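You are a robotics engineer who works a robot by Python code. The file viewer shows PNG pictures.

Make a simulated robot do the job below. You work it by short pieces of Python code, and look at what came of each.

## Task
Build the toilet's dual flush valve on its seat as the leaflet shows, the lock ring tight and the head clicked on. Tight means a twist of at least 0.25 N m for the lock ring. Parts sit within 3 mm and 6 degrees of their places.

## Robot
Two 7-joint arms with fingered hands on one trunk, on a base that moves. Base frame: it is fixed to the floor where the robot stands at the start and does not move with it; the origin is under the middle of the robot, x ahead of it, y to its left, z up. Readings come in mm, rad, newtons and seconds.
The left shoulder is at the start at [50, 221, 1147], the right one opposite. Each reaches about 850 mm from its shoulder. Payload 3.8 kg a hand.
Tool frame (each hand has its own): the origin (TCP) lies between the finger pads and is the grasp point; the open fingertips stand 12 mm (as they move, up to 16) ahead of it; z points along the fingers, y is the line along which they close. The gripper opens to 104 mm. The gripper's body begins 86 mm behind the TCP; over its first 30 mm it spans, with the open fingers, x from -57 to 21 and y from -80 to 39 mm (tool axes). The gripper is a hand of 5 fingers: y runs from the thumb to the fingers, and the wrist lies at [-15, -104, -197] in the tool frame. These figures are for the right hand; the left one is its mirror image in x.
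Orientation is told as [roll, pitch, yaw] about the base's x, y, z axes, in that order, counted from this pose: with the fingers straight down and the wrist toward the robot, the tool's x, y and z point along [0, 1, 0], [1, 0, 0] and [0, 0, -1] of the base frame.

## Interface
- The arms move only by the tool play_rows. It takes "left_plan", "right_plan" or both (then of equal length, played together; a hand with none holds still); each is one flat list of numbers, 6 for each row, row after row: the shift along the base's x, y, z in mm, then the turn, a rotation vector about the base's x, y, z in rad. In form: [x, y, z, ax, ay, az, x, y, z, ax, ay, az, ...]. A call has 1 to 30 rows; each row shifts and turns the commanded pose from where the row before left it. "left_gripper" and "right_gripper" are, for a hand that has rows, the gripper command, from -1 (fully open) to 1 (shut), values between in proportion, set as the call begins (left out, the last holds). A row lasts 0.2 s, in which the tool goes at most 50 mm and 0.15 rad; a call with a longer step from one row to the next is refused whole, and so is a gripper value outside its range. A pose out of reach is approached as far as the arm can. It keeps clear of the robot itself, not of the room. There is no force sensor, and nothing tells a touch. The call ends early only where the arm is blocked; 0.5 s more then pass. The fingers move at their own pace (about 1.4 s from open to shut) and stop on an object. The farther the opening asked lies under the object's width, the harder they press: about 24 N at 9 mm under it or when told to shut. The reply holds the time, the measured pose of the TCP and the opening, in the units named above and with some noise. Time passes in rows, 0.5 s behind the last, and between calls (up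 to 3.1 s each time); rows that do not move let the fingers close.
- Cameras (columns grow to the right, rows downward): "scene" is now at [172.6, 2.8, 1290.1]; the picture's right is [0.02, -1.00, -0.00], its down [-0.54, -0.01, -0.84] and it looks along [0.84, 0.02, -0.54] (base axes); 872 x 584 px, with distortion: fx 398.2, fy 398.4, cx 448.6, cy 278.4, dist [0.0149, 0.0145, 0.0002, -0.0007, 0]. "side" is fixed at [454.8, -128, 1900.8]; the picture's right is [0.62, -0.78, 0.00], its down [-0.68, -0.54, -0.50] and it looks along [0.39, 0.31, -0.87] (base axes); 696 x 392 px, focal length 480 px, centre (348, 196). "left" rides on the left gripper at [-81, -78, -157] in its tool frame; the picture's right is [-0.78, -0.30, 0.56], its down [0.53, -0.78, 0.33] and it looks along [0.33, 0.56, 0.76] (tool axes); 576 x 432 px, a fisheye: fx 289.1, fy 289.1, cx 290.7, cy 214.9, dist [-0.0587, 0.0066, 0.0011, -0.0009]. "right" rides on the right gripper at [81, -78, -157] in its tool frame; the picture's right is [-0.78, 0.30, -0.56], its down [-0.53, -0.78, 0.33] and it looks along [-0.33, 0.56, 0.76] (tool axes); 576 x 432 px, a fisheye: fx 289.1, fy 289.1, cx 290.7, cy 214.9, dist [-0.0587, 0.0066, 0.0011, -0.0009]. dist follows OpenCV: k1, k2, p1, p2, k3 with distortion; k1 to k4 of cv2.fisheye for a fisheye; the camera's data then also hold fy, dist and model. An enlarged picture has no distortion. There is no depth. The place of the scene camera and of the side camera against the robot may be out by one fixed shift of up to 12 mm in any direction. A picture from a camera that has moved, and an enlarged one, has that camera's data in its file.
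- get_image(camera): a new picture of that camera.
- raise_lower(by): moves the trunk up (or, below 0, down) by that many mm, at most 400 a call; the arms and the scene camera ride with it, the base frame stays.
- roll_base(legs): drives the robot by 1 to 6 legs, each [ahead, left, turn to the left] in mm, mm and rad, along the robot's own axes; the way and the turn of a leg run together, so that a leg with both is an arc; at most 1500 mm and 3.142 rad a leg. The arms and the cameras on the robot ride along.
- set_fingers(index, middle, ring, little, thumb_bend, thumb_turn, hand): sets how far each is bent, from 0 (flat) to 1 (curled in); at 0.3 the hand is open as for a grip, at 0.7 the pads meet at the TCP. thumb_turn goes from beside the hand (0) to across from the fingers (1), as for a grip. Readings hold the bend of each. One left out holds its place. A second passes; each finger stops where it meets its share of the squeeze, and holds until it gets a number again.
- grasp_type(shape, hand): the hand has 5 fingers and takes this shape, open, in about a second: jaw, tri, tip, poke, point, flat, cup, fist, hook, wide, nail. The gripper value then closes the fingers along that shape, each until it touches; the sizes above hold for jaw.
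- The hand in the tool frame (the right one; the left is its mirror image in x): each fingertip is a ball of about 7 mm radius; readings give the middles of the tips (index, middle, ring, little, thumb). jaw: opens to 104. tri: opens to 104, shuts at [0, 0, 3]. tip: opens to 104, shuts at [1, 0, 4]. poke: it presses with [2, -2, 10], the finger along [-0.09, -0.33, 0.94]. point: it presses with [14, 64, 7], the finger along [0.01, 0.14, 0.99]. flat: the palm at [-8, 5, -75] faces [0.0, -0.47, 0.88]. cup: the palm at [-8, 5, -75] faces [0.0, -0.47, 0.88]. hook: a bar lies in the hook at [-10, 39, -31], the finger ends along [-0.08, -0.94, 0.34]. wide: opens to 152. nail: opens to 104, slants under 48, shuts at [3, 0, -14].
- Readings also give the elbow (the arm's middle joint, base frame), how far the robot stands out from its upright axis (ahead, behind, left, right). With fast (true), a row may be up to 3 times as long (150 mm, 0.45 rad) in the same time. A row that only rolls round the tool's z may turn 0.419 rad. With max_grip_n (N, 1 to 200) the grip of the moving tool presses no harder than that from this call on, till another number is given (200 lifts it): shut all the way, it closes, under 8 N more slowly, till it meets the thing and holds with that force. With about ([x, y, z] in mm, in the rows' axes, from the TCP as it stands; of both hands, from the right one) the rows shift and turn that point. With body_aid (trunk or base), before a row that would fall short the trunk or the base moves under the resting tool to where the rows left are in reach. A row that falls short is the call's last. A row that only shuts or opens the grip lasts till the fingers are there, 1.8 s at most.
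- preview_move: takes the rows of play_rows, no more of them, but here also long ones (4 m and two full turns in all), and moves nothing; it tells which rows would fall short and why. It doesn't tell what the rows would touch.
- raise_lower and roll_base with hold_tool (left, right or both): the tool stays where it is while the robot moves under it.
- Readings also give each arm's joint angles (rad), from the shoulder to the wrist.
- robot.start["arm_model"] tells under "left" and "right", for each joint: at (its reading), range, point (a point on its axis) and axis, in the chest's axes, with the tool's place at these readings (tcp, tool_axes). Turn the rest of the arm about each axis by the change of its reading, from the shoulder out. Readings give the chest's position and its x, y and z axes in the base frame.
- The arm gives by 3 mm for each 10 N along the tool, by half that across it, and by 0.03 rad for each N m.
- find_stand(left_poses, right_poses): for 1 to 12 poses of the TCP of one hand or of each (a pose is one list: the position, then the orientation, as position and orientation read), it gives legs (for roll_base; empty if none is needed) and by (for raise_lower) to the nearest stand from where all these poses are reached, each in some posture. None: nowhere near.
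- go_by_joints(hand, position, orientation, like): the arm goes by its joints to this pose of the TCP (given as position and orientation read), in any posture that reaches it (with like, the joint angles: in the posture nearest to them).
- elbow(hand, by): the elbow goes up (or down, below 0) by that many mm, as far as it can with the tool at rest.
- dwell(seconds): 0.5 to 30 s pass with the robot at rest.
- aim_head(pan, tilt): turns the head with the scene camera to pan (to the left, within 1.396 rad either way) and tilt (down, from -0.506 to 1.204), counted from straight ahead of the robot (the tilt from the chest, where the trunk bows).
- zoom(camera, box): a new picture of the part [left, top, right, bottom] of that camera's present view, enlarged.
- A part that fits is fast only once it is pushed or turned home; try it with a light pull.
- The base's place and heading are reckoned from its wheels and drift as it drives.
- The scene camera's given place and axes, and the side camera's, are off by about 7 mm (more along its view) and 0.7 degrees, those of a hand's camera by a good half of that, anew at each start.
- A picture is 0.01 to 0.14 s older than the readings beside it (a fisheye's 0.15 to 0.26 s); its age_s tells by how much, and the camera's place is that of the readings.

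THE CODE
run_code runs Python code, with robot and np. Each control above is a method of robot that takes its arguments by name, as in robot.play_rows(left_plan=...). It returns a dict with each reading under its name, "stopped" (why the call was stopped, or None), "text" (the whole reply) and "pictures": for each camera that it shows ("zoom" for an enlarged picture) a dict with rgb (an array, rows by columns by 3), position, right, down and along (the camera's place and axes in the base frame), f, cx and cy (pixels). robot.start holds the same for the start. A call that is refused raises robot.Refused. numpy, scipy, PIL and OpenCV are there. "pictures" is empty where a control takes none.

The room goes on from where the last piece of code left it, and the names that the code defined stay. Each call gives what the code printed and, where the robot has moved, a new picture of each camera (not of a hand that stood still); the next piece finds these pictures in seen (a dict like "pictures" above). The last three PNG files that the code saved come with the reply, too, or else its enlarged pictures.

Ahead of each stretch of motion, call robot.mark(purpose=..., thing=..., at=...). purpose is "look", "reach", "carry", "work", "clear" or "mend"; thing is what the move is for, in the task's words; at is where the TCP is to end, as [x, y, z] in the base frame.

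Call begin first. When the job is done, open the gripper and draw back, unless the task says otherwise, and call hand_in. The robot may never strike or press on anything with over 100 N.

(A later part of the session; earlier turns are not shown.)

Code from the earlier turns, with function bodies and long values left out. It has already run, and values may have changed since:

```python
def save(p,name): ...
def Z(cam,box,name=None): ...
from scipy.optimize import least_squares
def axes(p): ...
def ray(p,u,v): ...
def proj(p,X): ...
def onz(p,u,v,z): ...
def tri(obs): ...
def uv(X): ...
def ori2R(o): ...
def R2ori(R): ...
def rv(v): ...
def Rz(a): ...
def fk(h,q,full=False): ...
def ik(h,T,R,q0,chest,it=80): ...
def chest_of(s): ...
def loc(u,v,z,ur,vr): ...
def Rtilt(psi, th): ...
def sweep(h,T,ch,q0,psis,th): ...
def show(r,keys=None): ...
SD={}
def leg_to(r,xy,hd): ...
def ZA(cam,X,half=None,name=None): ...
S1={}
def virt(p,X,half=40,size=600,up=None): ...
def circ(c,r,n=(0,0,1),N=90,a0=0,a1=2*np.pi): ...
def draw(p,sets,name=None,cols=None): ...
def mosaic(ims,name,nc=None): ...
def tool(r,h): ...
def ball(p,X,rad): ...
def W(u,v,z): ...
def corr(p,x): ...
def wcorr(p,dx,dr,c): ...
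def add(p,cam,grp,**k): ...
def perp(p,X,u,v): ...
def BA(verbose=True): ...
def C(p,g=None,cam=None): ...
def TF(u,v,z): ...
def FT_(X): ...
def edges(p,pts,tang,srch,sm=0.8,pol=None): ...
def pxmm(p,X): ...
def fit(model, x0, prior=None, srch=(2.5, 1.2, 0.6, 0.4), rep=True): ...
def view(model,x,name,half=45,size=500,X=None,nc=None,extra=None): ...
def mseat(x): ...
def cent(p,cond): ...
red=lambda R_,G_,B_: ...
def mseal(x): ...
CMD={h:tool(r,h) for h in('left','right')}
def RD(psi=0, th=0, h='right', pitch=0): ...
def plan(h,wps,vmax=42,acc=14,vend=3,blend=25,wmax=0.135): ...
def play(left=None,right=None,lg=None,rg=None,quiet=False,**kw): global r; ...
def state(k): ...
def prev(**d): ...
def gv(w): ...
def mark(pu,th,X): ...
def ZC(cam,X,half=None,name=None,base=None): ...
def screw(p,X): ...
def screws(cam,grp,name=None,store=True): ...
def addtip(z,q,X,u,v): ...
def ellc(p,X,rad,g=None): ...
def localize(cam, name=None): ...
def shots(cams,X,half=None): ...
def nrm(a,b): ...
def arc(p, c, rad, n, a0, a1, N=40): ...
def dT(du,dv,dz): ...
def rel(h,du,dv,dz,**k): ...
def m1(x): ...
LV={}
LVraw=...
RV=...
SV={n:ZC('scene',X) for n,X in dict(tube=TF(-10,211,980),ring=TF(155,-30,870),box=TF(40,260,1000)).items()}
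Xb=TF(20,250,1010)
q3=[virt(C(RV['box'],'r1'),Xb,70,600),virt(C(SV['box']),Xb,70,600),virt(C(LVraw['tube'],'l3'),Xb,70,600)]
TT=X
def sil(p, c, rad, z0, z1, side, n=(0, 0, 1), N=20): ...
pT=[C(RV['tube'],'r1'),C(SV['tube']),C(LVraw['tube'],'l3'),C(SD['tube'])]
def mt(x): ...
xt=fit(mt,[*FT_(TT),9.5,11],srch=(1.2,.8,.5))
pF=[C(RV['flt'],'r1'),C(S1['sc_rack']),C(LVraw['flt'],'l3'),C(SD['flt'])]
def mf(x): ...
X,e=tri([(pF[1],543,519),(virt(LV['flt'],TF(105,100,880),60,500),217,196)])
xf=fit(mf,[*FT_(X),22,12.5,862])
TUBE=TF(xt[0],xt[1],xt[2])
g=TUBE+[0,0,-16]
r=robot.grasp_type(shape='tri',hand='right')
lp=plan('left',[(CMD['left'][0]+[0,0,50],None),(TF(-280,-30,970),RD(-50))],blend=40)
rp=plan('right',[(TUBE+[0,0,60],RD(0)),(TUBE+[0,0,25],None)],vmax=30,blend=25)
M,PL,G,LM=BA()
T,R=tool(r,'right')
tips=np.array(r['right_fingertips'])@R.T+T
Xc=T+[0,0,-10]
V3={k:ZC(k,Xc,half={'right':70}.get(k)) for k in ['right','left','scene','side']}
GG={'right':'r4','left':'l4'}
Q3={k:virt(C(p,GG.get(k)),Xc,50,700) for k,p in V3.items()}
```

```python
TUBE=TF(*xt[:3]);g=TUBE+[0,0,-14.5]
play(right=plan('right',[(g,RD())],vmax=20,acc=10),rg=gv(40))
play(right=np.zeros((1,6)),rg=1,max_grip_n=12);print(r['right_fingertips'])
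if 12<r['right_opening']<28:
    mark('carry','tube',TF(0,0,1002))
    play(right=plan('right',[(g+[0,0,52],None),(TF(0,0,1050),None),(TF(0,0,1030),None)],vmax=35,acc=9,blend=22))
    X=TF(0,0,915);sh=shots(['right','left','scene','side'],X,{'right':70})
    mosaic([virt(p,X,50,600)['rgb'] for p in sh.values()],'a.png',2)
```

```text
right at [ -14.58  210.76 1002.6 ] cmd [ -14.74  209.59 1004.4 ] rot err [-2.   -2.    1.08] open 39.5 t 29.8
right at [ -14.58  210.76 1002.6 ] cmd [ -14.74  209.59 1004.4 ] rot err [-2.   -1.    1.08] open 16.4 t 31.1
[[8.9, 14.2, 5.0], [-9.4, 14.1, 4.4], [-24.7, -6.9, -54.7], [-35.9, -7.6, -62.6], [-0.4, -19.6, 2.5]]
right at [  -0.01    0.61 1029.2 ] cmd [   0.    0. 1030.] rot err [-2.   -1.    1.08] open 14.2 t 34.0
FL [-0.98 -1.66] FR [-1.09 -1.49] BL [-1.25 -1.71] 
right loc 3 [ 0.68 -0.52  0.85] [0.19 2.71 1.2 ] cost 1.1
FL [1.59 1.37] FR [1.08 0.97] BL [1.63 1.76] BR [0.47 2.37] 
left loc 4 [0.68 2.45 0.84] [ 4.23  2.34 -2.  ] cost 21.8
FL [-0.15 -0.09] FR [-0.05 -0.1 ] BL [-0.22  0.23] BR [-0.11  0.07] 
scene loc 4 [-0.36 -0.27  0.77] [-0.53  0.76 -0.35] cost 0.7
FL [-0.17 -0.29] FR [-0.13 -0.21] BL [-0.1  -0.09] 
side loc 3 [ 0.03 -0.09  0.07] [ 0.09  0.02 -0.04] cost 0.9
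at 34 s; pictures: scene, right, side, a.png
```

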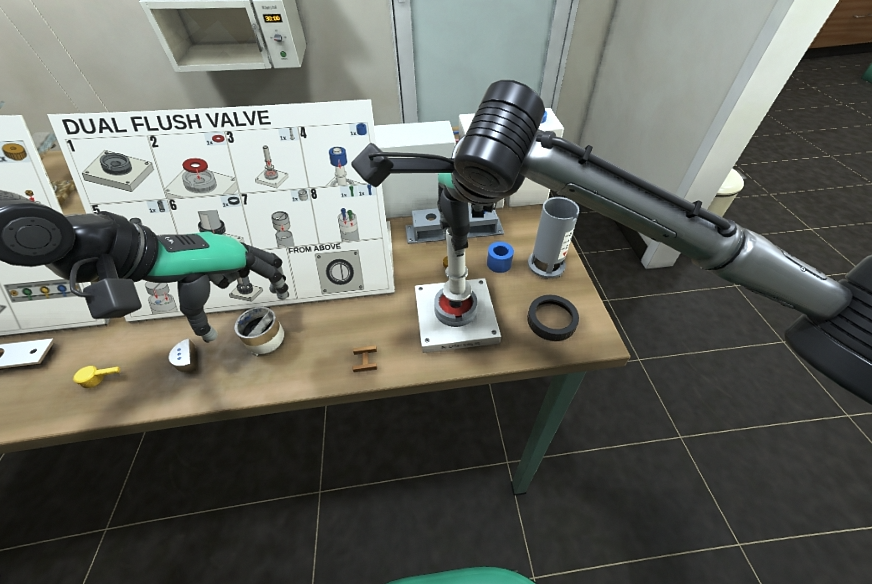

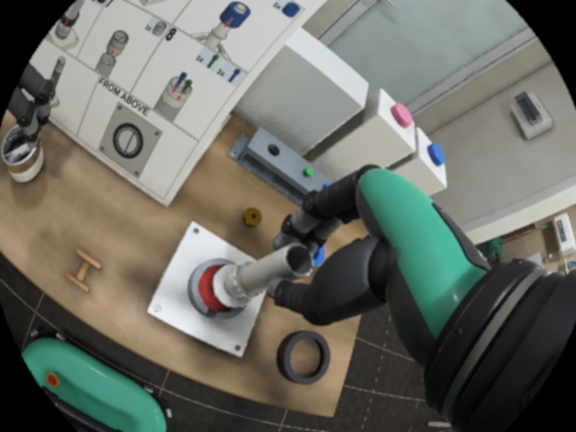

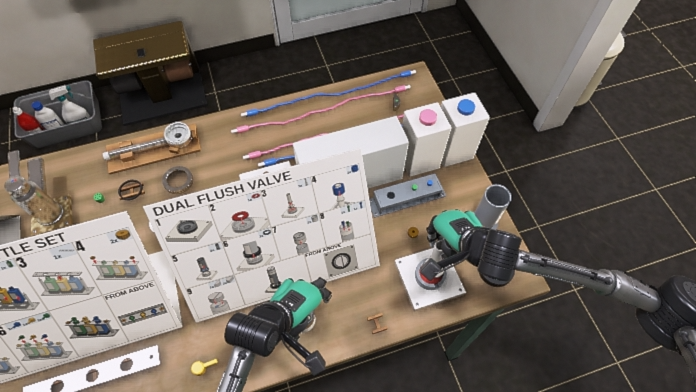

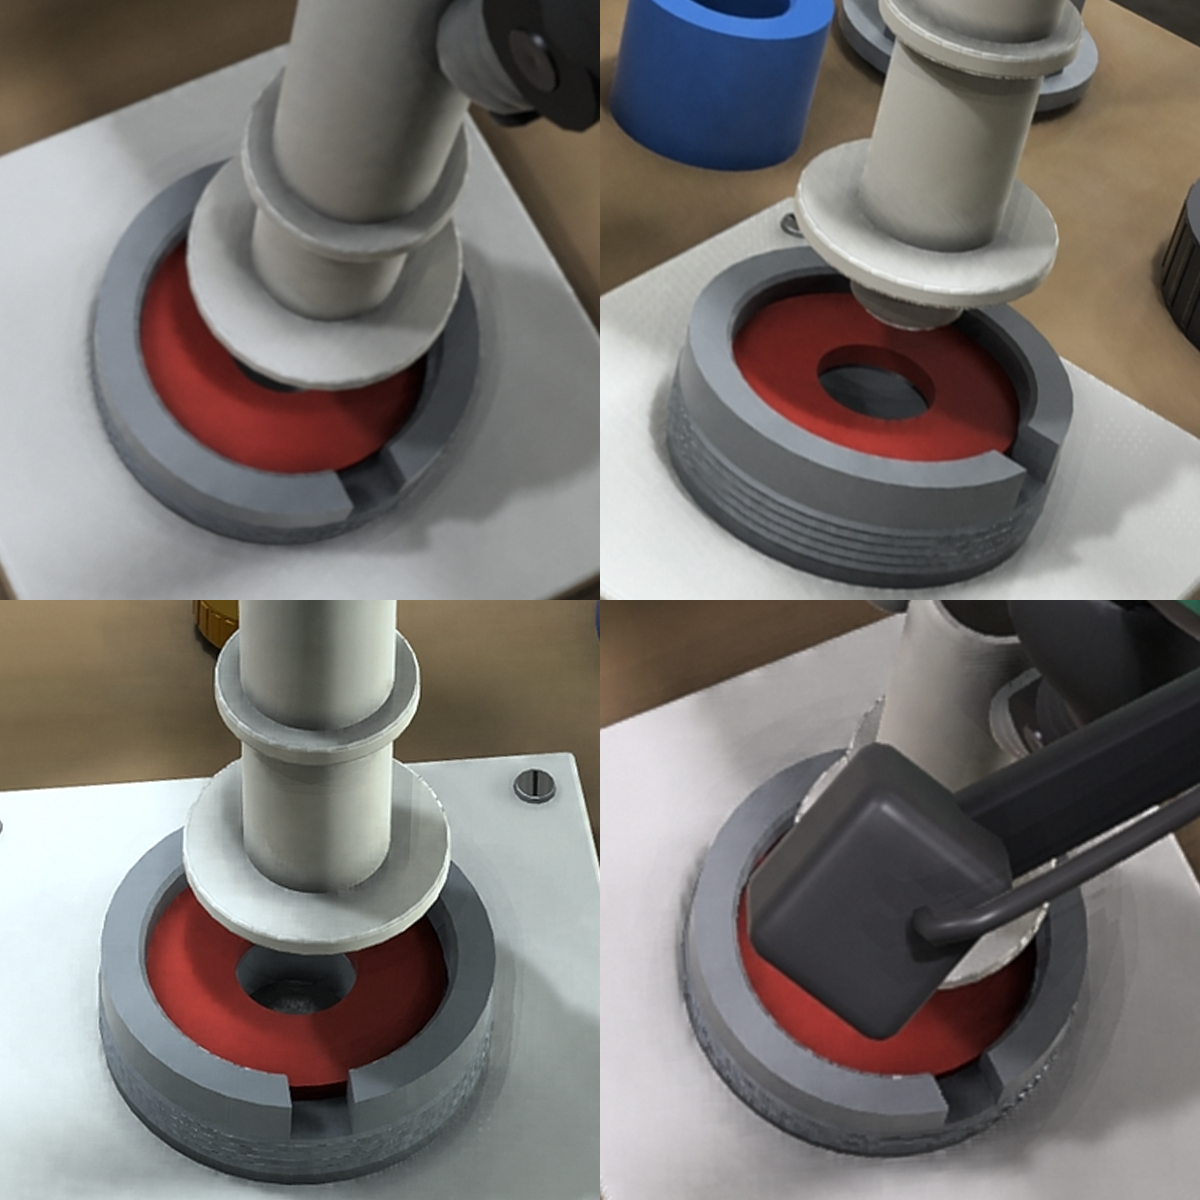

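```python
pS=[C(S1['sc'],'s1'),C(S1['R'],'r1'),C(S1['L'],'l1'),C(SD['seat'])]
xs=fit(mseat,[*(PL[:3]+[0,0,20.3]),33.7,26.2]);print(FT_(xs[:3]),xs[3:]);ZR=xs[2];RS=xs[3]
UP=(0,0,1)
def azim(p,c): d=FT_(p['position'])-FT_(c);return np.degrees(np.arctan2(d[1],d[0]))
def tune(p,curves,sp=1.5,sr=.004,srch=(1.5,.8,.5)):
    x=fit(lambda x:[(q,c_) for q in [corr(p,x*[1,1,1,.001,.001,.001])] for c_ in curves(p)],np.zeros(6),prior=lambda x:np.r_[x[:3]/sp,x[3:]*.001/sr],srch=srch)
    print('  tune',x);return corr(p,x*[1,1,1,.001,.001,.001])
def seatcurves(p):
    a_=azim(p,TF(0,0,ZR));return [arc(p,TF(0,0,ZR),RS,UP,a_-110,a_+110,70),arc(p,TF(-.15,-.05,ZR-3.6),10.42,UP,a_-80,a_+80,20)]
for k in ['left','right','scene']: sh[k]=tune(sh[k],seatcurves)
def mt(x):
    o=[];c_=TF(*x[:3]);n=nrm(*x[3:5]);n/=np.linalg.norm(n)
    for k in ['left','right','scene']:
        p=sh[k];a_=azim(p,c_)
        o+=[(p,arc(p,c_,x[5],n,a_-120,a_+120,60)),(p,arc(p,c_+n*x[6],x[7],n,a_-100,a_+100,40))]
        if k!='right': o+=[(p,sil(p,c_,12,4,22,s_,n,10)) for s_ in(1,-1)]
    p=sh['right'];o+=[(p,sil(p,c_,12,45,80,s_,n,20)) for s_ in(1,-1)]
    return o
x=fit(mt,[0,0,929.5,0,0,21.5,38,16],srch=(2,1.2,.8,.5));print(x,x[3:5]*1000);view(mt,x,'a.png',half=50,size=600,X=TF(0,0,930),extra=[circ(TF(0,0,ZR),RS)])
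```

```text
fit med [(0.16, 23), (0.03, 65), (0.24, 57), (0.1, 21), (0.16, 30), (0.08, 52), (0.1, 53), (0.07, 52)]
[ -0.08  -0.11 901.48] [33.64 26.11]
fit med [(0.11, 47), (0.07, 14)]
  tune [-0.11 16.72 11.24 53.51  0.02 -0.38]
fit med [(0.05, 52), (0.02, 1)]
  tune [ 0.02 -0.11 -1.34  0.2  -0.1   0.12]
fit med [(0.02, 55), (0.24, 2)]
  tune [-0.09  0.08 -3.59 -0.31 -0.16 -0.19]
fit med [(0.04, 25), (0.05, 24), (0.31, 5), (0.32, 2), (0.03, 43), (0.07, 24), (0.09, 28), (0.13, 23), (0.12, 5), (0.03, 8), (0.02, 10), (0.03, 18)]
[  2.03   0.12 930.09  -0.04   0.01  22.05  39.37  16.15] [-37.14   5.06]
at 34 s; pictures: a.png
```

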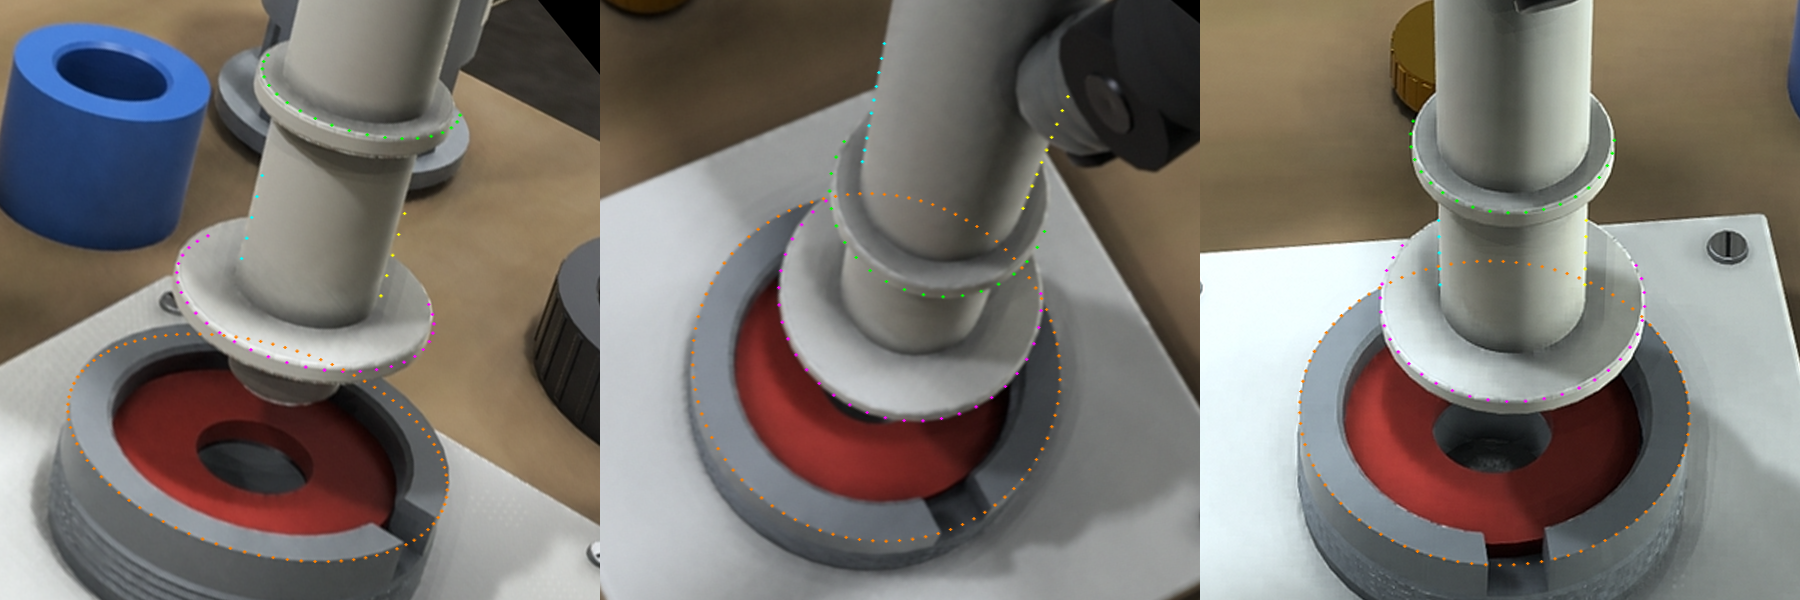

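```python
def fit(model,x0,prior=None,srch=(2.5,1.2,0.6,0.4),rep=True):
    x=np.array(x0,float)
    for s_ in srch:
        E=[]
        for p,pts in model(x):
            k=pxmm(p,pts.mean(0));E.append(edges(p,pts,np.gradient(pts,axis=0)/np.linalg.norm(np.gradient(pts,axis=0),axis=1)[:,None],max(s_*k,1.5))+(k,))
        fs=max(1.0,s_*2)
        def res(x):
            o=np.concatenate([(((proj(p,pts)-e)*n).sum(1)/k/0.1)[ok] for (p,pts),(e,n,ok,k) in zip(model(x),E)])
            o=np.sign(o)*fs*np.sqrt(np.log1p((o/fs)**2))
            return o if prior is None else np.r_[o,np.array(prior(x),float)*3]
        x=least_squares(res,x,x_scale='jac',diff_step=None).x
    if rep:
        rs=[np.abs((((proj(p,pts)-e)*n).sum(1)/k)[ok]) for (p,pts),(e,n,ok,k) in zip(model(x),E)]
        print('fit med',[(round(float(np.median(a_)),2) if len(a_) else None,len(a_)) for a_ in rs])
    return x
def localize(cam,name=None):
    o=screws(cam,cam[0]+'x',name,store=False)
    if not o: return np.zeros(6)
    sp,sr=(1.2,.003) if cam!='side' else (.3,.0003)
    def res(x):
        e=np.concatenate([perp(corr(C(p),x),LM[n],u,v)[0]/0.12 for p,_,_,n,u,v in o]);e=np.sign(e)*1.5*np.sqrt(np.log1p((e/1.5)**2))
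        return np.r_[e,x[:3]/sp,x[3:]/sr]
    s0=least_squares(lambda x:np.r_[np.concatenate([perp(corr(C(p),x),LM[n],u,v)[0]/0.4 for p,_,_,n,u,v in o]),x[:3]/sp,x[3:]/sr],np.zeros(6),x_scale=[1,1,1,.002,.002,.002])
    s=least_squares(res,s0.x,x_scale=[1,1,1,.002,.002,.002])
    print(cam,'loc',len(o),s.x[:3],s.x[3:]*1000,'cost',round(s.cost,1));return s.x
sh=shots(['right','left','scene'],TF(0,0,925),{'right':70,'left':56})
def mt(x):
    o=[];c_=TF(*x[:3]);n=nrm(*x[3:5]);n/=np.linalg.norm(n)
    for k in ['left','right','scene']:
        p=sh[k];a_=azim(p,c_)
        o+=[(p,arc(p,c_-3*n,x[5],n,a_-80,a_+80,50)),(p,arc(p,c_,x[5],n,a_+95,a_+125,12)),(p,arc(p,c_,x[5],n,a_-125,a_-95,12))]
        if k!='right': o+=[(p,sil(p,c_,12,45,65,s_,n,20)) for s_ in(1,-1)]
    p=sh['right'];o+=[(p,sil(p,c_,12,58,85,-1,n,20))]
    return o
x=fit(mt,[2,0,930,-.03,0,22],srch=(2,1.2,.8,.5));print(x,x[3:5]*1000);view(mt,x,'a.png',half=50,size=600,X=TF(0,0,935),extra=[circ(TF(0,0,ZR),RS),circ(TF(0,0,ZR-3.6),10.4,N=30)])
```

```text
FL [-0.98 -1.66] FR [-1.09 -1.49] BL [-1.24 -1.71] 
right loc 3 [ 0.71 -0.52  0.85] [0.21 2.61 1.21] cost 1.1
FL [1.6  1.38] FR [1.09 0.98] BL [1.64 1.76] BR [0.46 2.37] 
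left loc 4 [1.2  1.93 0.1 ] [ 1.82  0.91 -3.02] cost 9.0
FL [-0.15 -0.09] FR [-0.05 -0.1 ] BL [-0.22  0.22] BR [-0.11  0.07] 
scene loc 4 [-0.33 -0.26  0.75] [-0.51  0.73 -0.32] cost 0.7
fit med [(0.06, 39), (0.03, 11), (0.02, 10), (0.02, 20), (0.06, 18), (0.02, 41), (0.02, 8), (0.04, 8), (0.13, 8), (0.54, 1), (0.26, 5), (0.04, 16), (0.03, 16), (0.21, 9)]
[  2.57   0.81 931.35  -0.04   0.    21.93] [-41.73   4.68]
at 34 s; pictures: a.png
```

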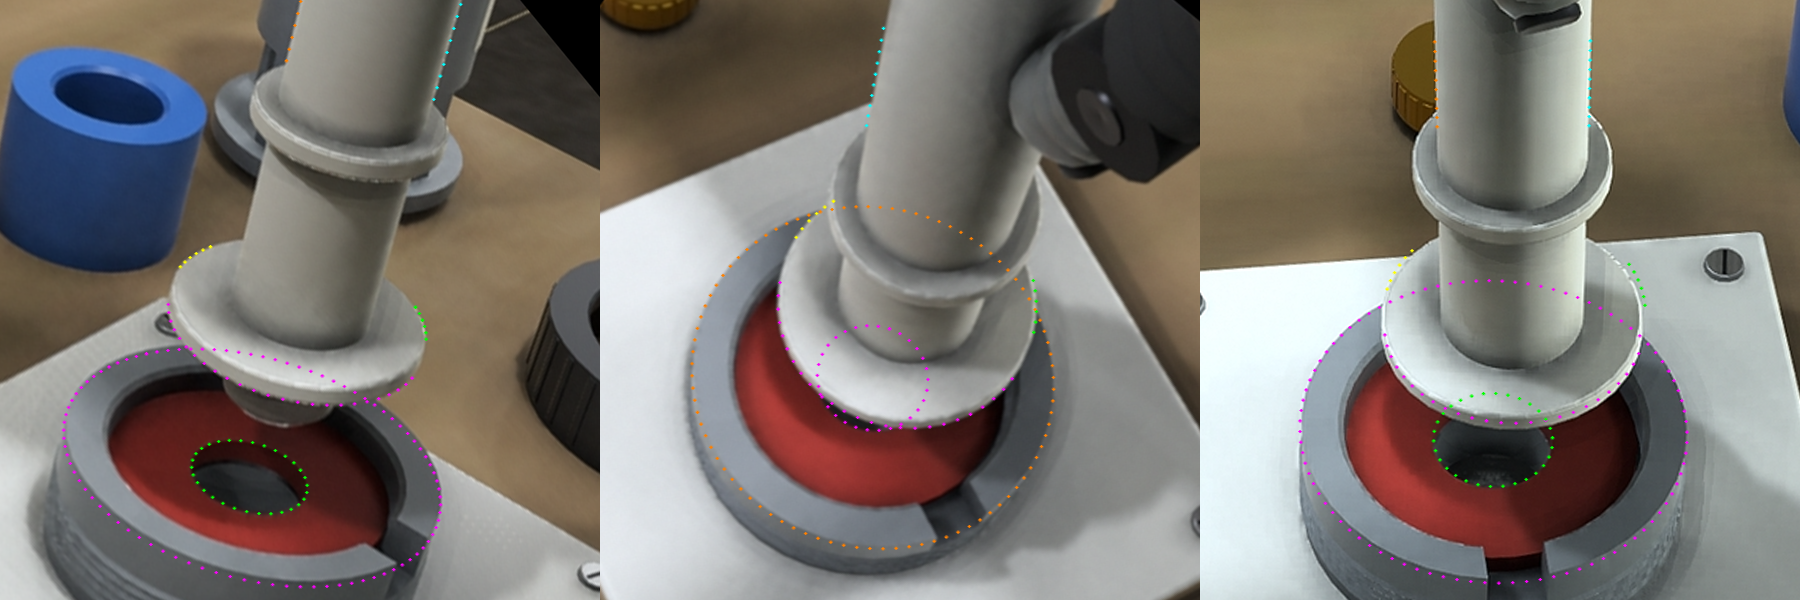

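```python
def align(h,c_,n,tgt,dyaw=0):
    n=np.array(n,float)/np.linalg.norm(n);ax=np.cross(n,[0,0,1.]);Rc=Rz(dyaw)@rv(ax*np.arcsin(min(1,np.linalg.norm(ax)))/(np.linalg.norm(ax)+1e-12))
    return tgt+Rc@(CMD[h][0]-c_),Rc@CMD[h][1]
c_=TF(2.4,.5,931);n=nrm(-.040,.004)
T1,R1=align('right',c_,n,TF(0,0,922));T2=T1+[0,0,-21.5]
rows=plan('right',[(T1,R1)],vmax=5,acc=4,wmax=.02);CMDs=CMD['right'];CMD['right']=(T1,R1)
rows=np.r_[rows,plan('right',[(T2,R1)],vmax=6,acc=5,vend=2)];CMD['right']=CMDs
play(right=rows)
X=TF(0,0,915);sh=shots(['right','left','scene'],X,{'right':70,'left':56})
mosaic([virt(p,X,50,600)['rgb'] for p in sh.values()],'a.png',3)
```

```text
right at [  1.99   0.81 999.8 ] cmd [  1.56  -0.9  999.51] rot err [ 3.01  4.02 -0.82] open 14.3 t 35.8
FL [-1.87 -0.65] FR [-2.67 -0.78] BL [-1.78 -1.16] 
right loc 3 [ 1.54 -0.38 -0.66] [-0.23  2.38 -2.6 ] cost 2.0
FL [1.56 1.3 ] FR [1.02 0.78] BL [1.65 1.68] BR [1.99 1.5 ] 
left loc 4 [0.78 1.05 0.11] [-0.41  1.95 -2.38] cost 4.1
FL [-0.04 -0.19] FR [ 0.05 -0.27] BL [-0.09  0.13] BR [ 0.03 -0.02] 
scene loc 4 [-0.4  -0.39  0.9 ] [-0.62  0.61 -0.54] cost 0.9
at 36 s; pictures: scene, right, side, a.png
```

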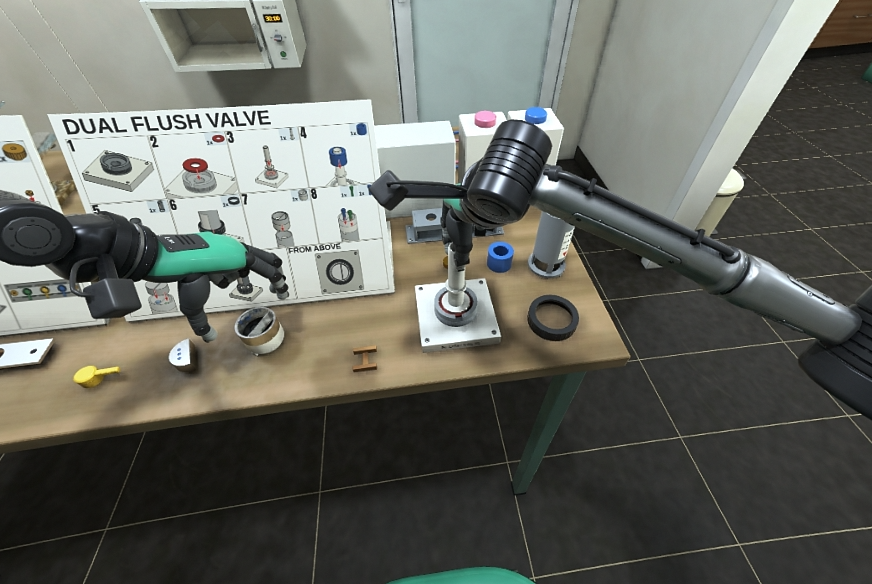

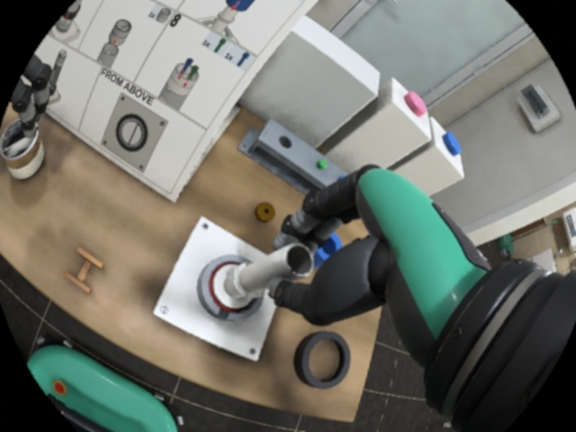

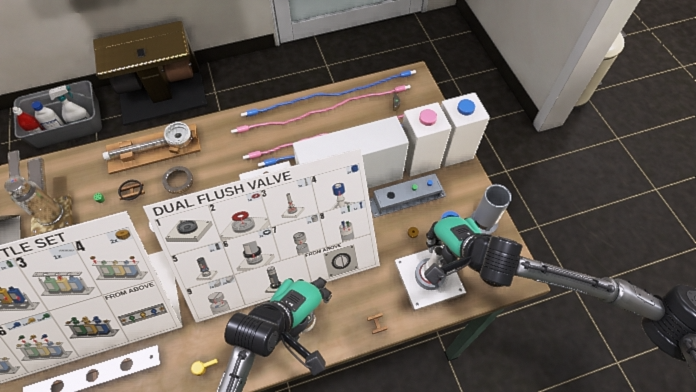

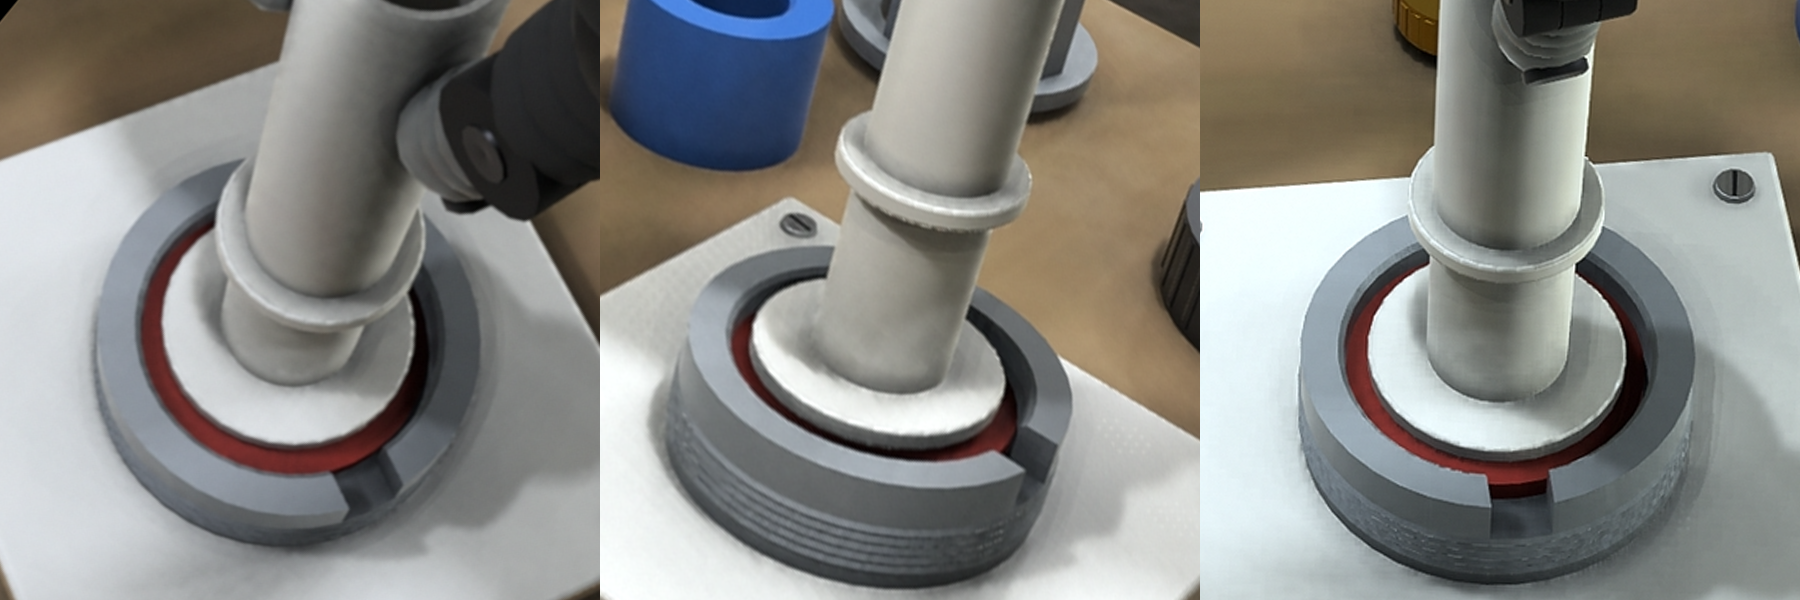

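```python
x=fit(mt,[0,0,901.5,0,0,22],srch=(1.5,1.,.6,.4));print(x,x[3:5]*1000)
pH=[C(RV['hous'],'r1'),C(SD['hous']),C(LVraw['hous'],'l3')]
Xh=TF(185,85,935)
qH=[virt(p,Xh,85,700) for p in pH];mosaic([q['rgb'] for q in qH],'a.png')
pR=[C(RV['ring'],'r1'),C(SD['ring']),C(LVraw['ring'],'l3'),C(SV['ring'])]
def mr(x):
    o=[];c_=TF(*x[:3])
    for p in pR:
        a_=azim(p,c_);o+=[(p,arc(p,c_,x[3],UP,a_+95,a_+265,50)),(p,arc(p,c_-[0,0,1],x[4],UP,a_-70,a_+70,40))]
    p=pR[3];a_=azim(p,c_);o.append((p,arc(p,TF(x[0],x[1],x[5]),x[3],UP,a_-70,a_+70,40)))
    return o
X,e=tri([(virt(LV['ring'],TF(155,-30,870),60,500),243,253),(SD['ring'] if 0 else pR[1],352,185)]);print(FT_(X),e)
xr=fit(mr,[*FT_(X)[:2],880,39,30,862],srch=(4,2.5,1.5,.8,.5));print('ring',xr);view(mr,xr,'b.png',half=55,size=450,nc=4,X=TF(*xr[:3]))
```

```text
fit med [(0.06, 13), (0.2, 1), (0.22, 2), (0.02, 14), (0.1, 12), (0.05, 7), (0.02, 11), (0.02, 8), (0.05, 30), (None, 0), (0.15, 7), (0.03, 17), (0.05, 19), (0.18, 7)]
[  0.44   1.22 901.33  -0.    -0.    22.17] [-0.87 -0.96]
[124.02 -46.21 943.76] [1.2, 1.2]
fit med [(0.03, 1), (0.19, 3), (0.22, 3), (None, 0), (0.05, 6), (0.06, 8), (0.23, 3), (0.16, 9), (0.0, 1)]
ring [124.49 -44.81 874.44  40.45  29.75 867.08]
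at 36 s; pictures: b.png
```

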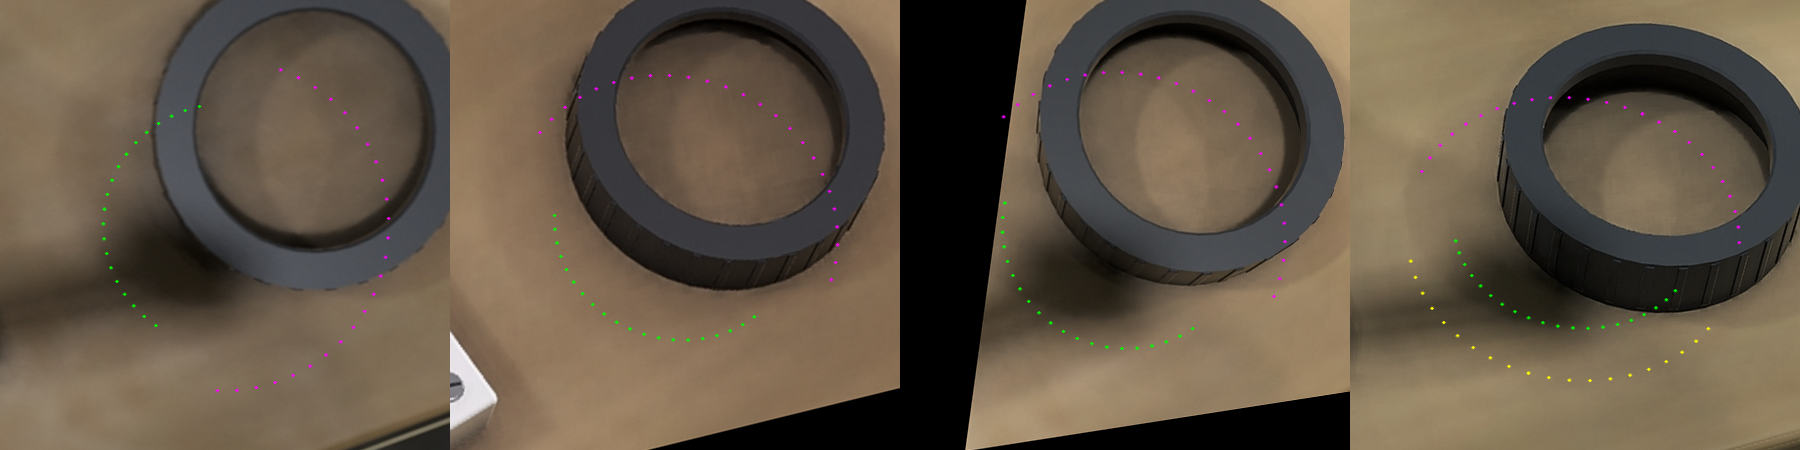

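```python
Xq=TF(*xr[:3]);qq=[virt(p,Xq,55,450) for p in pR]
X,e=tri([(qq[0],313,130),(qq[1],281,118),(qq[2],292,122),(qq[3],308,146)]);print(FT_(X),e)
xr=fit(mr,[*FT_(X),39,29.5,862],srch=(2.5,1.5,.8,.5));print('ring',xr);view(mr,xr,'b.png',half=55,size=450,nc=4,X=TF(*xr[:3]))
mosaic([q['rgb'] for q in qH],'c.png')
```

```text
[152.08 -29.74 877.5 ] [0.3, 0.1, 0.6, 0.2]
fit med [(0.07, 5), (0.28, 14), (0.13, 29), (0.05, 35), (0.13, 37), (0.13, 28), (0.06, 47), (0.07, 33), (0.03, 36)]
ring [151.85 -29.86 880.41  38.29  28.96 860.03]
at 36 s; pictures: b.png
```

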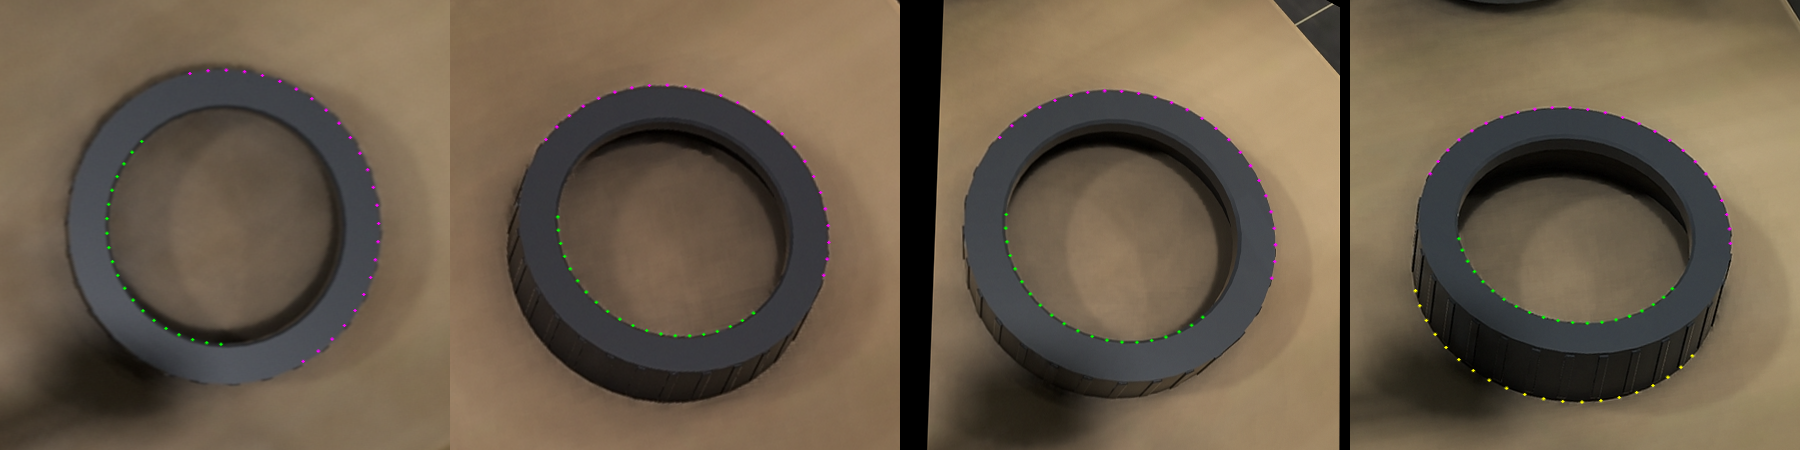

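```python
qH=[virt(p,Xh,90,600) for p in pH];mosaic([q['rgb'] for q in qH],'c.png')
```

```text
at 36 s; pictures: c.png
```

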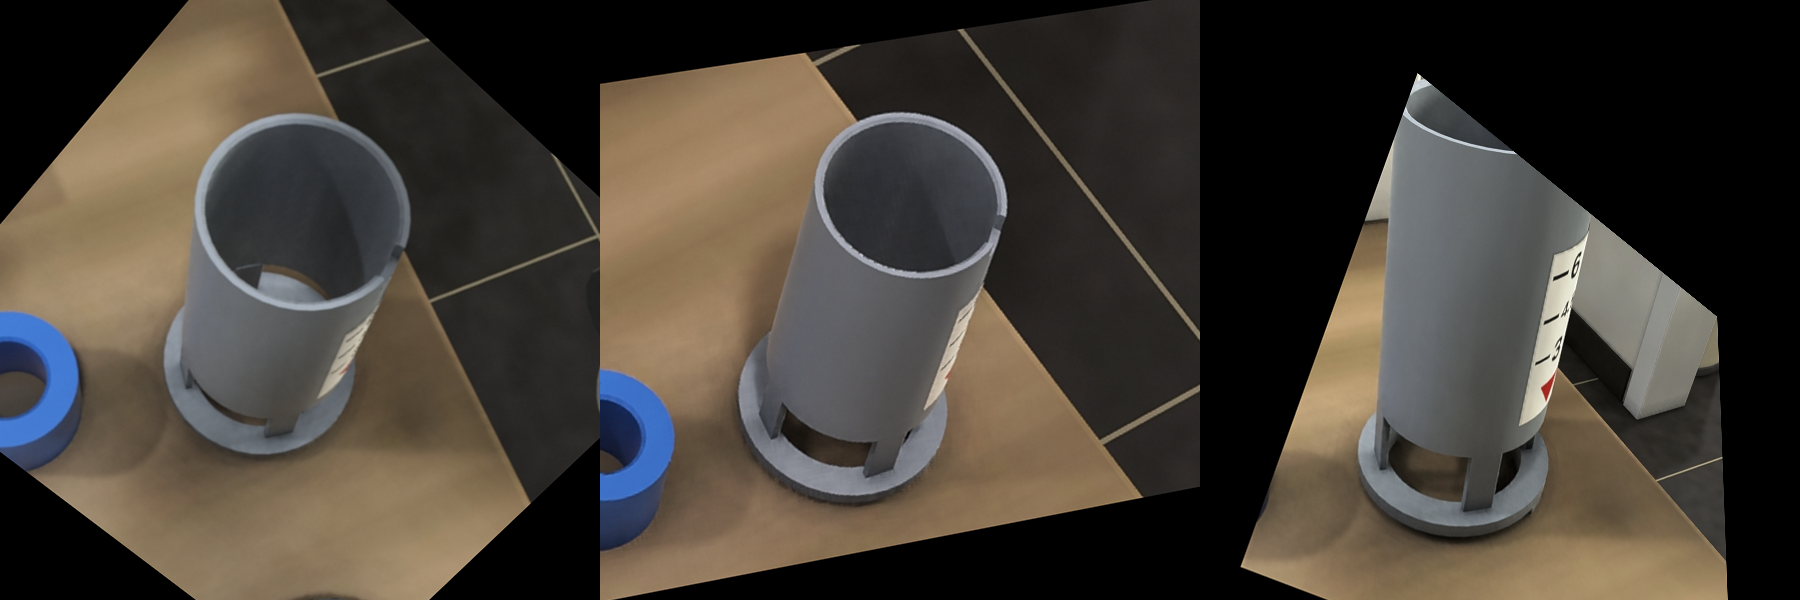

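```python
X,e=tri([(qH[0],302,211),(qH[1],311,195)]);print(FT_(X),e)
def mh(x):
    o=[];c_=TF(*x[:3])
    for p in pH[:2]:
        a_=azim(p,c_);o+=[(p,arc(p,c_,x[3],UP,a_+120,a_+265,50)),(p,arc(p,c_,x[3],UP,a_-90,a_+40,40))]
    p=pH[2];a_=azim(p,c_);o+=[(p,arc(p,c_,x[3],UP,a_-60,a_,20)),(p,sil(p,c_,x[3],-70,-10,-1)),(p,arc(p,TF(x[0],x[1],x[4]),x[5],UP,a_-125,a_-20,30)),(p,arc(p,TF(x[0],x[1],x[4]),x[5],UP,a_+20,a_+125,30))]
    return o
xh=fit(mh,[*FT_(X),28.3,871,33.6],srch=(2.5,1.5,.8,.5));print('housing',xh);view(mh,xh,'a.png',half=90,size=600,X=Xh)
for q,u,v in [(qH[0],397,247),(qH[0],380,281),(qH[1],402,216),(qH[1],392,244)]:
    d=FT_(onz(q,u,v,xh[2]))-xh[:3];print(d,np.degrees(np.arctan2(d[1],d[0])))
def capsule(a,b,ra,rb=None,n=6):
    rb=ra if rb is None else rb
    return [(np.array(a,float)*(1-t)+np.array(b,float)*t,ra*(1-t)+rb*t) for t in np.linspace(0,1,n)]
def handmodel(opn,flat=False):
    y=opn/2+7;S_={}
    S_['index']=capsule((9,y,3),(10,y*.75+22,-25),7.5,9)+capsule((10,y*.75+22,-25),(10,32,-68),9,11)
    S_['thumb']=capsule((0,-y,3),(0,-y*.8-18,-20),8,11)+capsule((0,-y*.8-18,-20),(0,-48,-95),11,22)
    if flat:
        S_['others']=sum([capsule((x0,32,z0),(x1,y1,z1),10,8) for x0,z0,x1,y1,z1 in[(-9,-68,-12,106,-20),(-28,-70,-33,102,-25),(-46,-75,-53,85,-40)]],[])
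    else:
        S_['middle']=capsule((-9,y,3),(-9,y*.75+22,-25),7.5,9)+capsule((-9,y*.75+22,-25),(-9,32,-68),9,11)
        S_['others']=capsule((-28,32,-70),(-28,25,-30),10)+capsule((-28,25,-30),(-25,-7,-45),10)+capsule((-46,28,-75),(-44,22,-40),10)+capsule((-44,22,-40),(-37,-7,-55),10)
    S_['palm']=sum([capsule((x0,22,-82),(x0*.8,-35,-115),15,17) for x0 in(7,-10,-27,-43)],[])
    S_['wrist']=capsule((-15,-45,-138),(-15,-104,-197),38,48)
    S_['cam']=capsule((81,-78,-157),(90,-92,-176),27)+capsule((81,-85,-170),(-15,-80,-175),12)
    return S_
def dcyl(P_,c,rad,z0,z1):
    dr=np.hypot(P_[0]-c[0],P_[1]-c[1])-rad;dz=max(z0-P_[2],P_[2]-z1)
    return max(dr,dz) if dr<0 or dz<0 else np.hypot(dr,dz)
def dbox(P_,lo,hi):
    d=np.maximum(np.array(lo)-P_,P_-np.array(hi));return np.linalg.norm(np.maximum(d,0))+min(d.max(),0)
def dleaf(P_):
    a_=np.array([66,861.]);b_=np.array([220,1120.]);w=P_[1:]-a_;t=np.clip(w@(b_-a_)/((b_-a_)@(b_-a_)),0,1)
    return np.hypot(np.linalg.norm(w-t*(b_-a_)),max(0,P_[0]+90))
OB={'table':lambda P_:dbox(P_,(-1500,-112,800),(250,630,860.5)),'plate':lambda P_:dbox(P_,(-59,-59,850),(59,59,881)),'leaf':dleaf,
 'box':lambda P_:dbox(P_,(-190,268,850),(39,350,1017)),'box2':lambda P_:dbox(P_,(58,267,850),(240,360,1035)),'rack':lambda P_:dbox(P_,(-50,188,850),(110,232,901)),
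 'brass':lambda P_:dcyl(P_,(7.6,114.4),12,850,876),'tube':lambda P_:dcyl(P_,(0,0),12,890,1017),'housing':lambda P_:dcyl(P_,xh[:2],28.5,850,xh[2]),'ring':lambda P_:dcyl(P_,xr[:2],39,850,881)}
def clear(T,R,opn,h='right',flat=False,skip=(),top=4):
    out=[]
    for part,ss in handmodel(opn,flat).items():
        Ps=[(FT_(T+R@(c_*([1,1,1] if h=='right' else [-1,1,1]))),ra) for c_,ra in ss]
        for n,f in OB.items():
            if n not in skip: out.append((round(min(f(P_)-ra for P_,ra in Ps)),part,n))
    return sorted(out)[:top]
for ps in [-40,-20,0,20,40,60]: print(ps,clear(TF(xf[0],xf[1],888),RD(ps),62))
```

```text
[180.31  89.64 991.65] [0.2, 0.2]
fit med [(0.11, 11), (0.27, 16), (0.13, 25), (0.09, 15), (0.06, 15), (0.13, 12), (0.03, 22), (0.03, 27)]
housing [179.57  89.59 993.35  27.72 870.02  33.04]
[ 19.07 -18.57   0.  ] -44.243659975586276
[ 10.85 -25.51   0.  ] -66.95894980983971
[ 19.13 -19.59   0.  ] -45.67940757453519
[ 11.04 -25.87   0.  ] -66.89696764000435
-40 [(-8, 'others', 'housing'), (-7, 'palm', 'housing'), (15, 'thumb', 'plate'), (16, 'thumb', 'table')]
-20 [(-2, 'palm', 'housing'), (3, 'others', 'housing'), (16, 'thumb', 'table'), (17, 'index', 'table')]
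0 [(0, 'palm', 'housing'), (8, 'others', 'housing'), (9, 'cam', 'tube'), (16, 'thumb', 'table')]
20 [(-3, 'palm', 'housing'), (5, 'wrist', 'housing'), (13, 'others', 'housing'), (16, 'thumb', 'table')]
40 [(-5, 'palm', 'housing'), (-2, 'wrist', 'housing'), (4, 'thumb', 'housing'), (16, 'thumb', 'table')]
60 [(-9, 'thumb', 'housing'), (-4, 'wrist', 'housing'), (3, 'palm', 'housing'), (16, 'thumb', 'table')]
at 36 s; pictures: a.png
```

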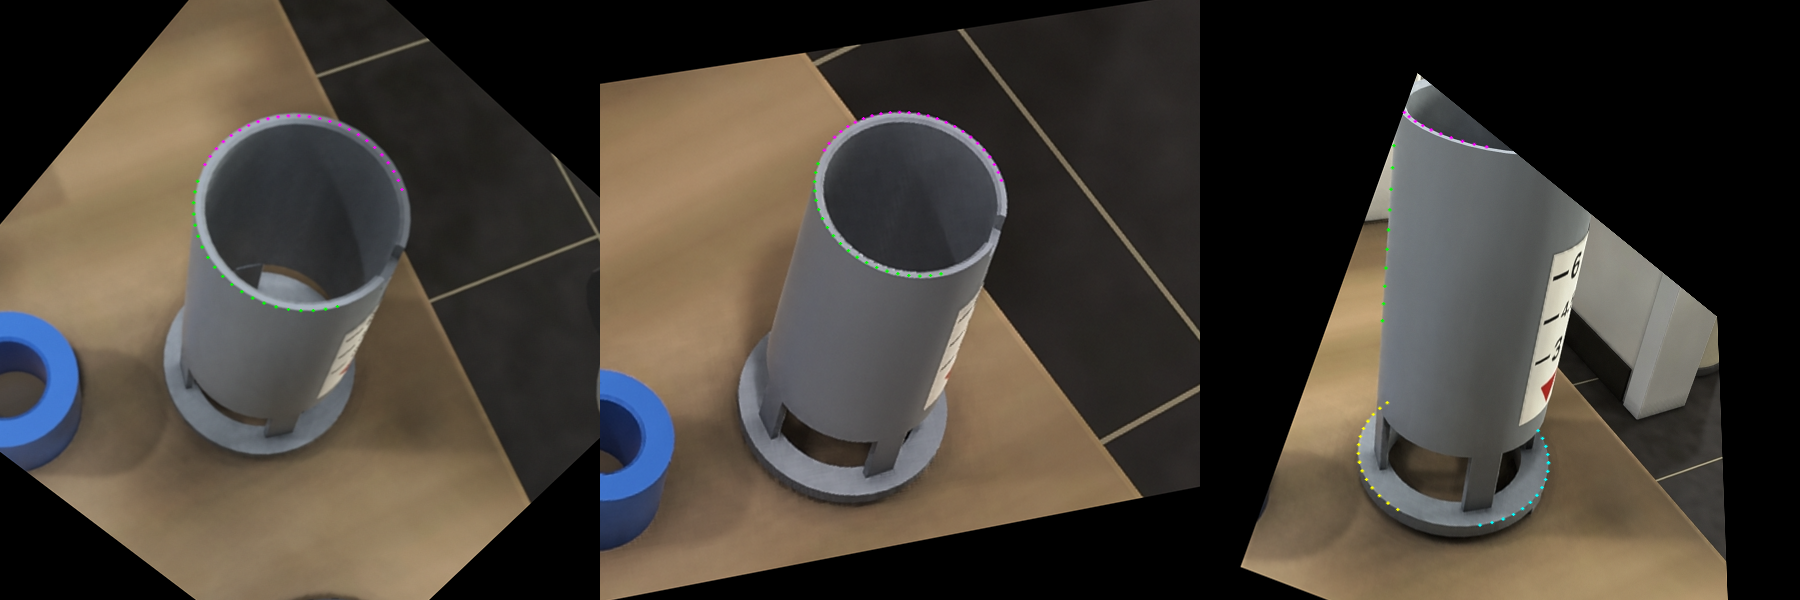

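```python
xh[:3]=[180,89.6,992.6]
for ps in [-25,-15,-5]:
    for th in [-8,-11,-14]: print(ps,th,clear(TF(xf[0],xf[1],890),RD(ps,th),60,top=3))
RF=RD(-14,-11);FL_=TF(*xf[:3])
mark('clear','tube',TF(0,0,1045))
play(right=np.zeros((1,6)),rg=gv(46))
mark('reach','float',FL_+[0,0,-5])
rows=plan('right',[(CMD['right'][0]+[0,0,55],None),(FL_+dT(-8,0,150),RF),(FL_+dT(0,0,32),RF)],vmax=36,acc=12,blend=40);prev(right=rows)
play(right=rows,rg=gv(62))
X=TF(140,95,950);sh=shots(['scene','side','left'],X,{'scene':100,'side':70,'left':70})
z=ZC('right',FL_,half=75);sh['right']=corr(C(z),localize('right'))
T,R=tool(r,'right');tips=np.array(r['right_fingertips'])@R.T+T
mosaic([virt(sh[k],X,110,600)['rgb'] for k in ['scene','side']]+[draw(virt(sh['right'],FL_+[0,0,15],55,600),[circ(FL_,22.4),np.vstack([ball(sh['right'],t,7) for t in tips[[0,1,4]]])])],'a.png',3)
```

```text
-25 -8 [(6, 'others', 'housing'), (8, 'palm', 'housing'), (18, 'index', 'table')]
-25 -11 [(9, 'others', 'housing'), (13, 'palm', 'housing'), (17, 'index', 'table')]
-25 -14 [(11, 'others', 'housing'), (17, 'index', 'table'), (17, 'palm', 'housing')]
-15 -8 [(12, 'others', 'housing'), (13, 'palm', 'housing'), (18, 'index', 'table')]
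-15 -11 [(14, 'others', 'housing'), (17, 'index', 'table'), (17, 'palm', 'housing')]
-15 -14 [(16, 'others', 'housing'), (17, 'index', 'table'), (19, 'thumb', 'table')]
-5 -8 [(6, 'cam', 'tube'), (15, 'others', 'housing'), (15, 'palm', 'housing')]
-5 -11 [(7, 'cam', 'tube'), (17, 'index', 'table'), (18, 'others', 'housing')]
-5 -14 [(9, 'cam', 'tube'), (17, 'index', 'table'), (19, 'thumb', 'table')]
right at [  2.29   0.53 998.8 ] cmd [  1.56  -0.9  999.51] rot err [ 1.01  4.02 -0.83] open 46.4 t 37.5
every row is in reach
right fingertips at the last pose, as now bent (base frame): [[1004.0, 48.0, 921.0], [1015.0, 36.0, 924.0], [992.0, 8.0, 986.0], [998.0, -1.0, 995.0], [965.0, 0.0, 923.0]]
right at [ 97.67 107.7  924.4 ] cmd [ 97.15 107.72 926.78] rot err [ 0.48 -2.2  -1.58] open 60.4 t 40.4
FL [-0.15 -0.11] FR [-0.   -0.11] BL [-0.13  0.17] BR [-0.07  0.04] 
scene loc 4 [-0.19 -0.23  0.71] [-0.42  0.43 -0.33] cost 0.5
FL [-0.18 -0.3 ] FR [-0.18 -0.27] BL [-0.1  -0.09] 
side loc 3 [ 0.03 -0.11  0.07] [ 0.11  0.02 -0.07] cost 1.1
FL [1.36 1.49] FR [1.23 1.07] BL [1.37 1.77] BR [1.6  1.62] 
left loc 4 [ 1.15  0.98 -0.02] [ 0.02  0.96 -1.72] cost 2.4
BL [-1.02 -0.28] BR [-0.87 -0.26] 
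right loc 2 [0.4  0.18 0.77] [ 0.01  0.92 -0.15] cost 0.3
at 40 s; pictures: scene, right, side, a.png
```

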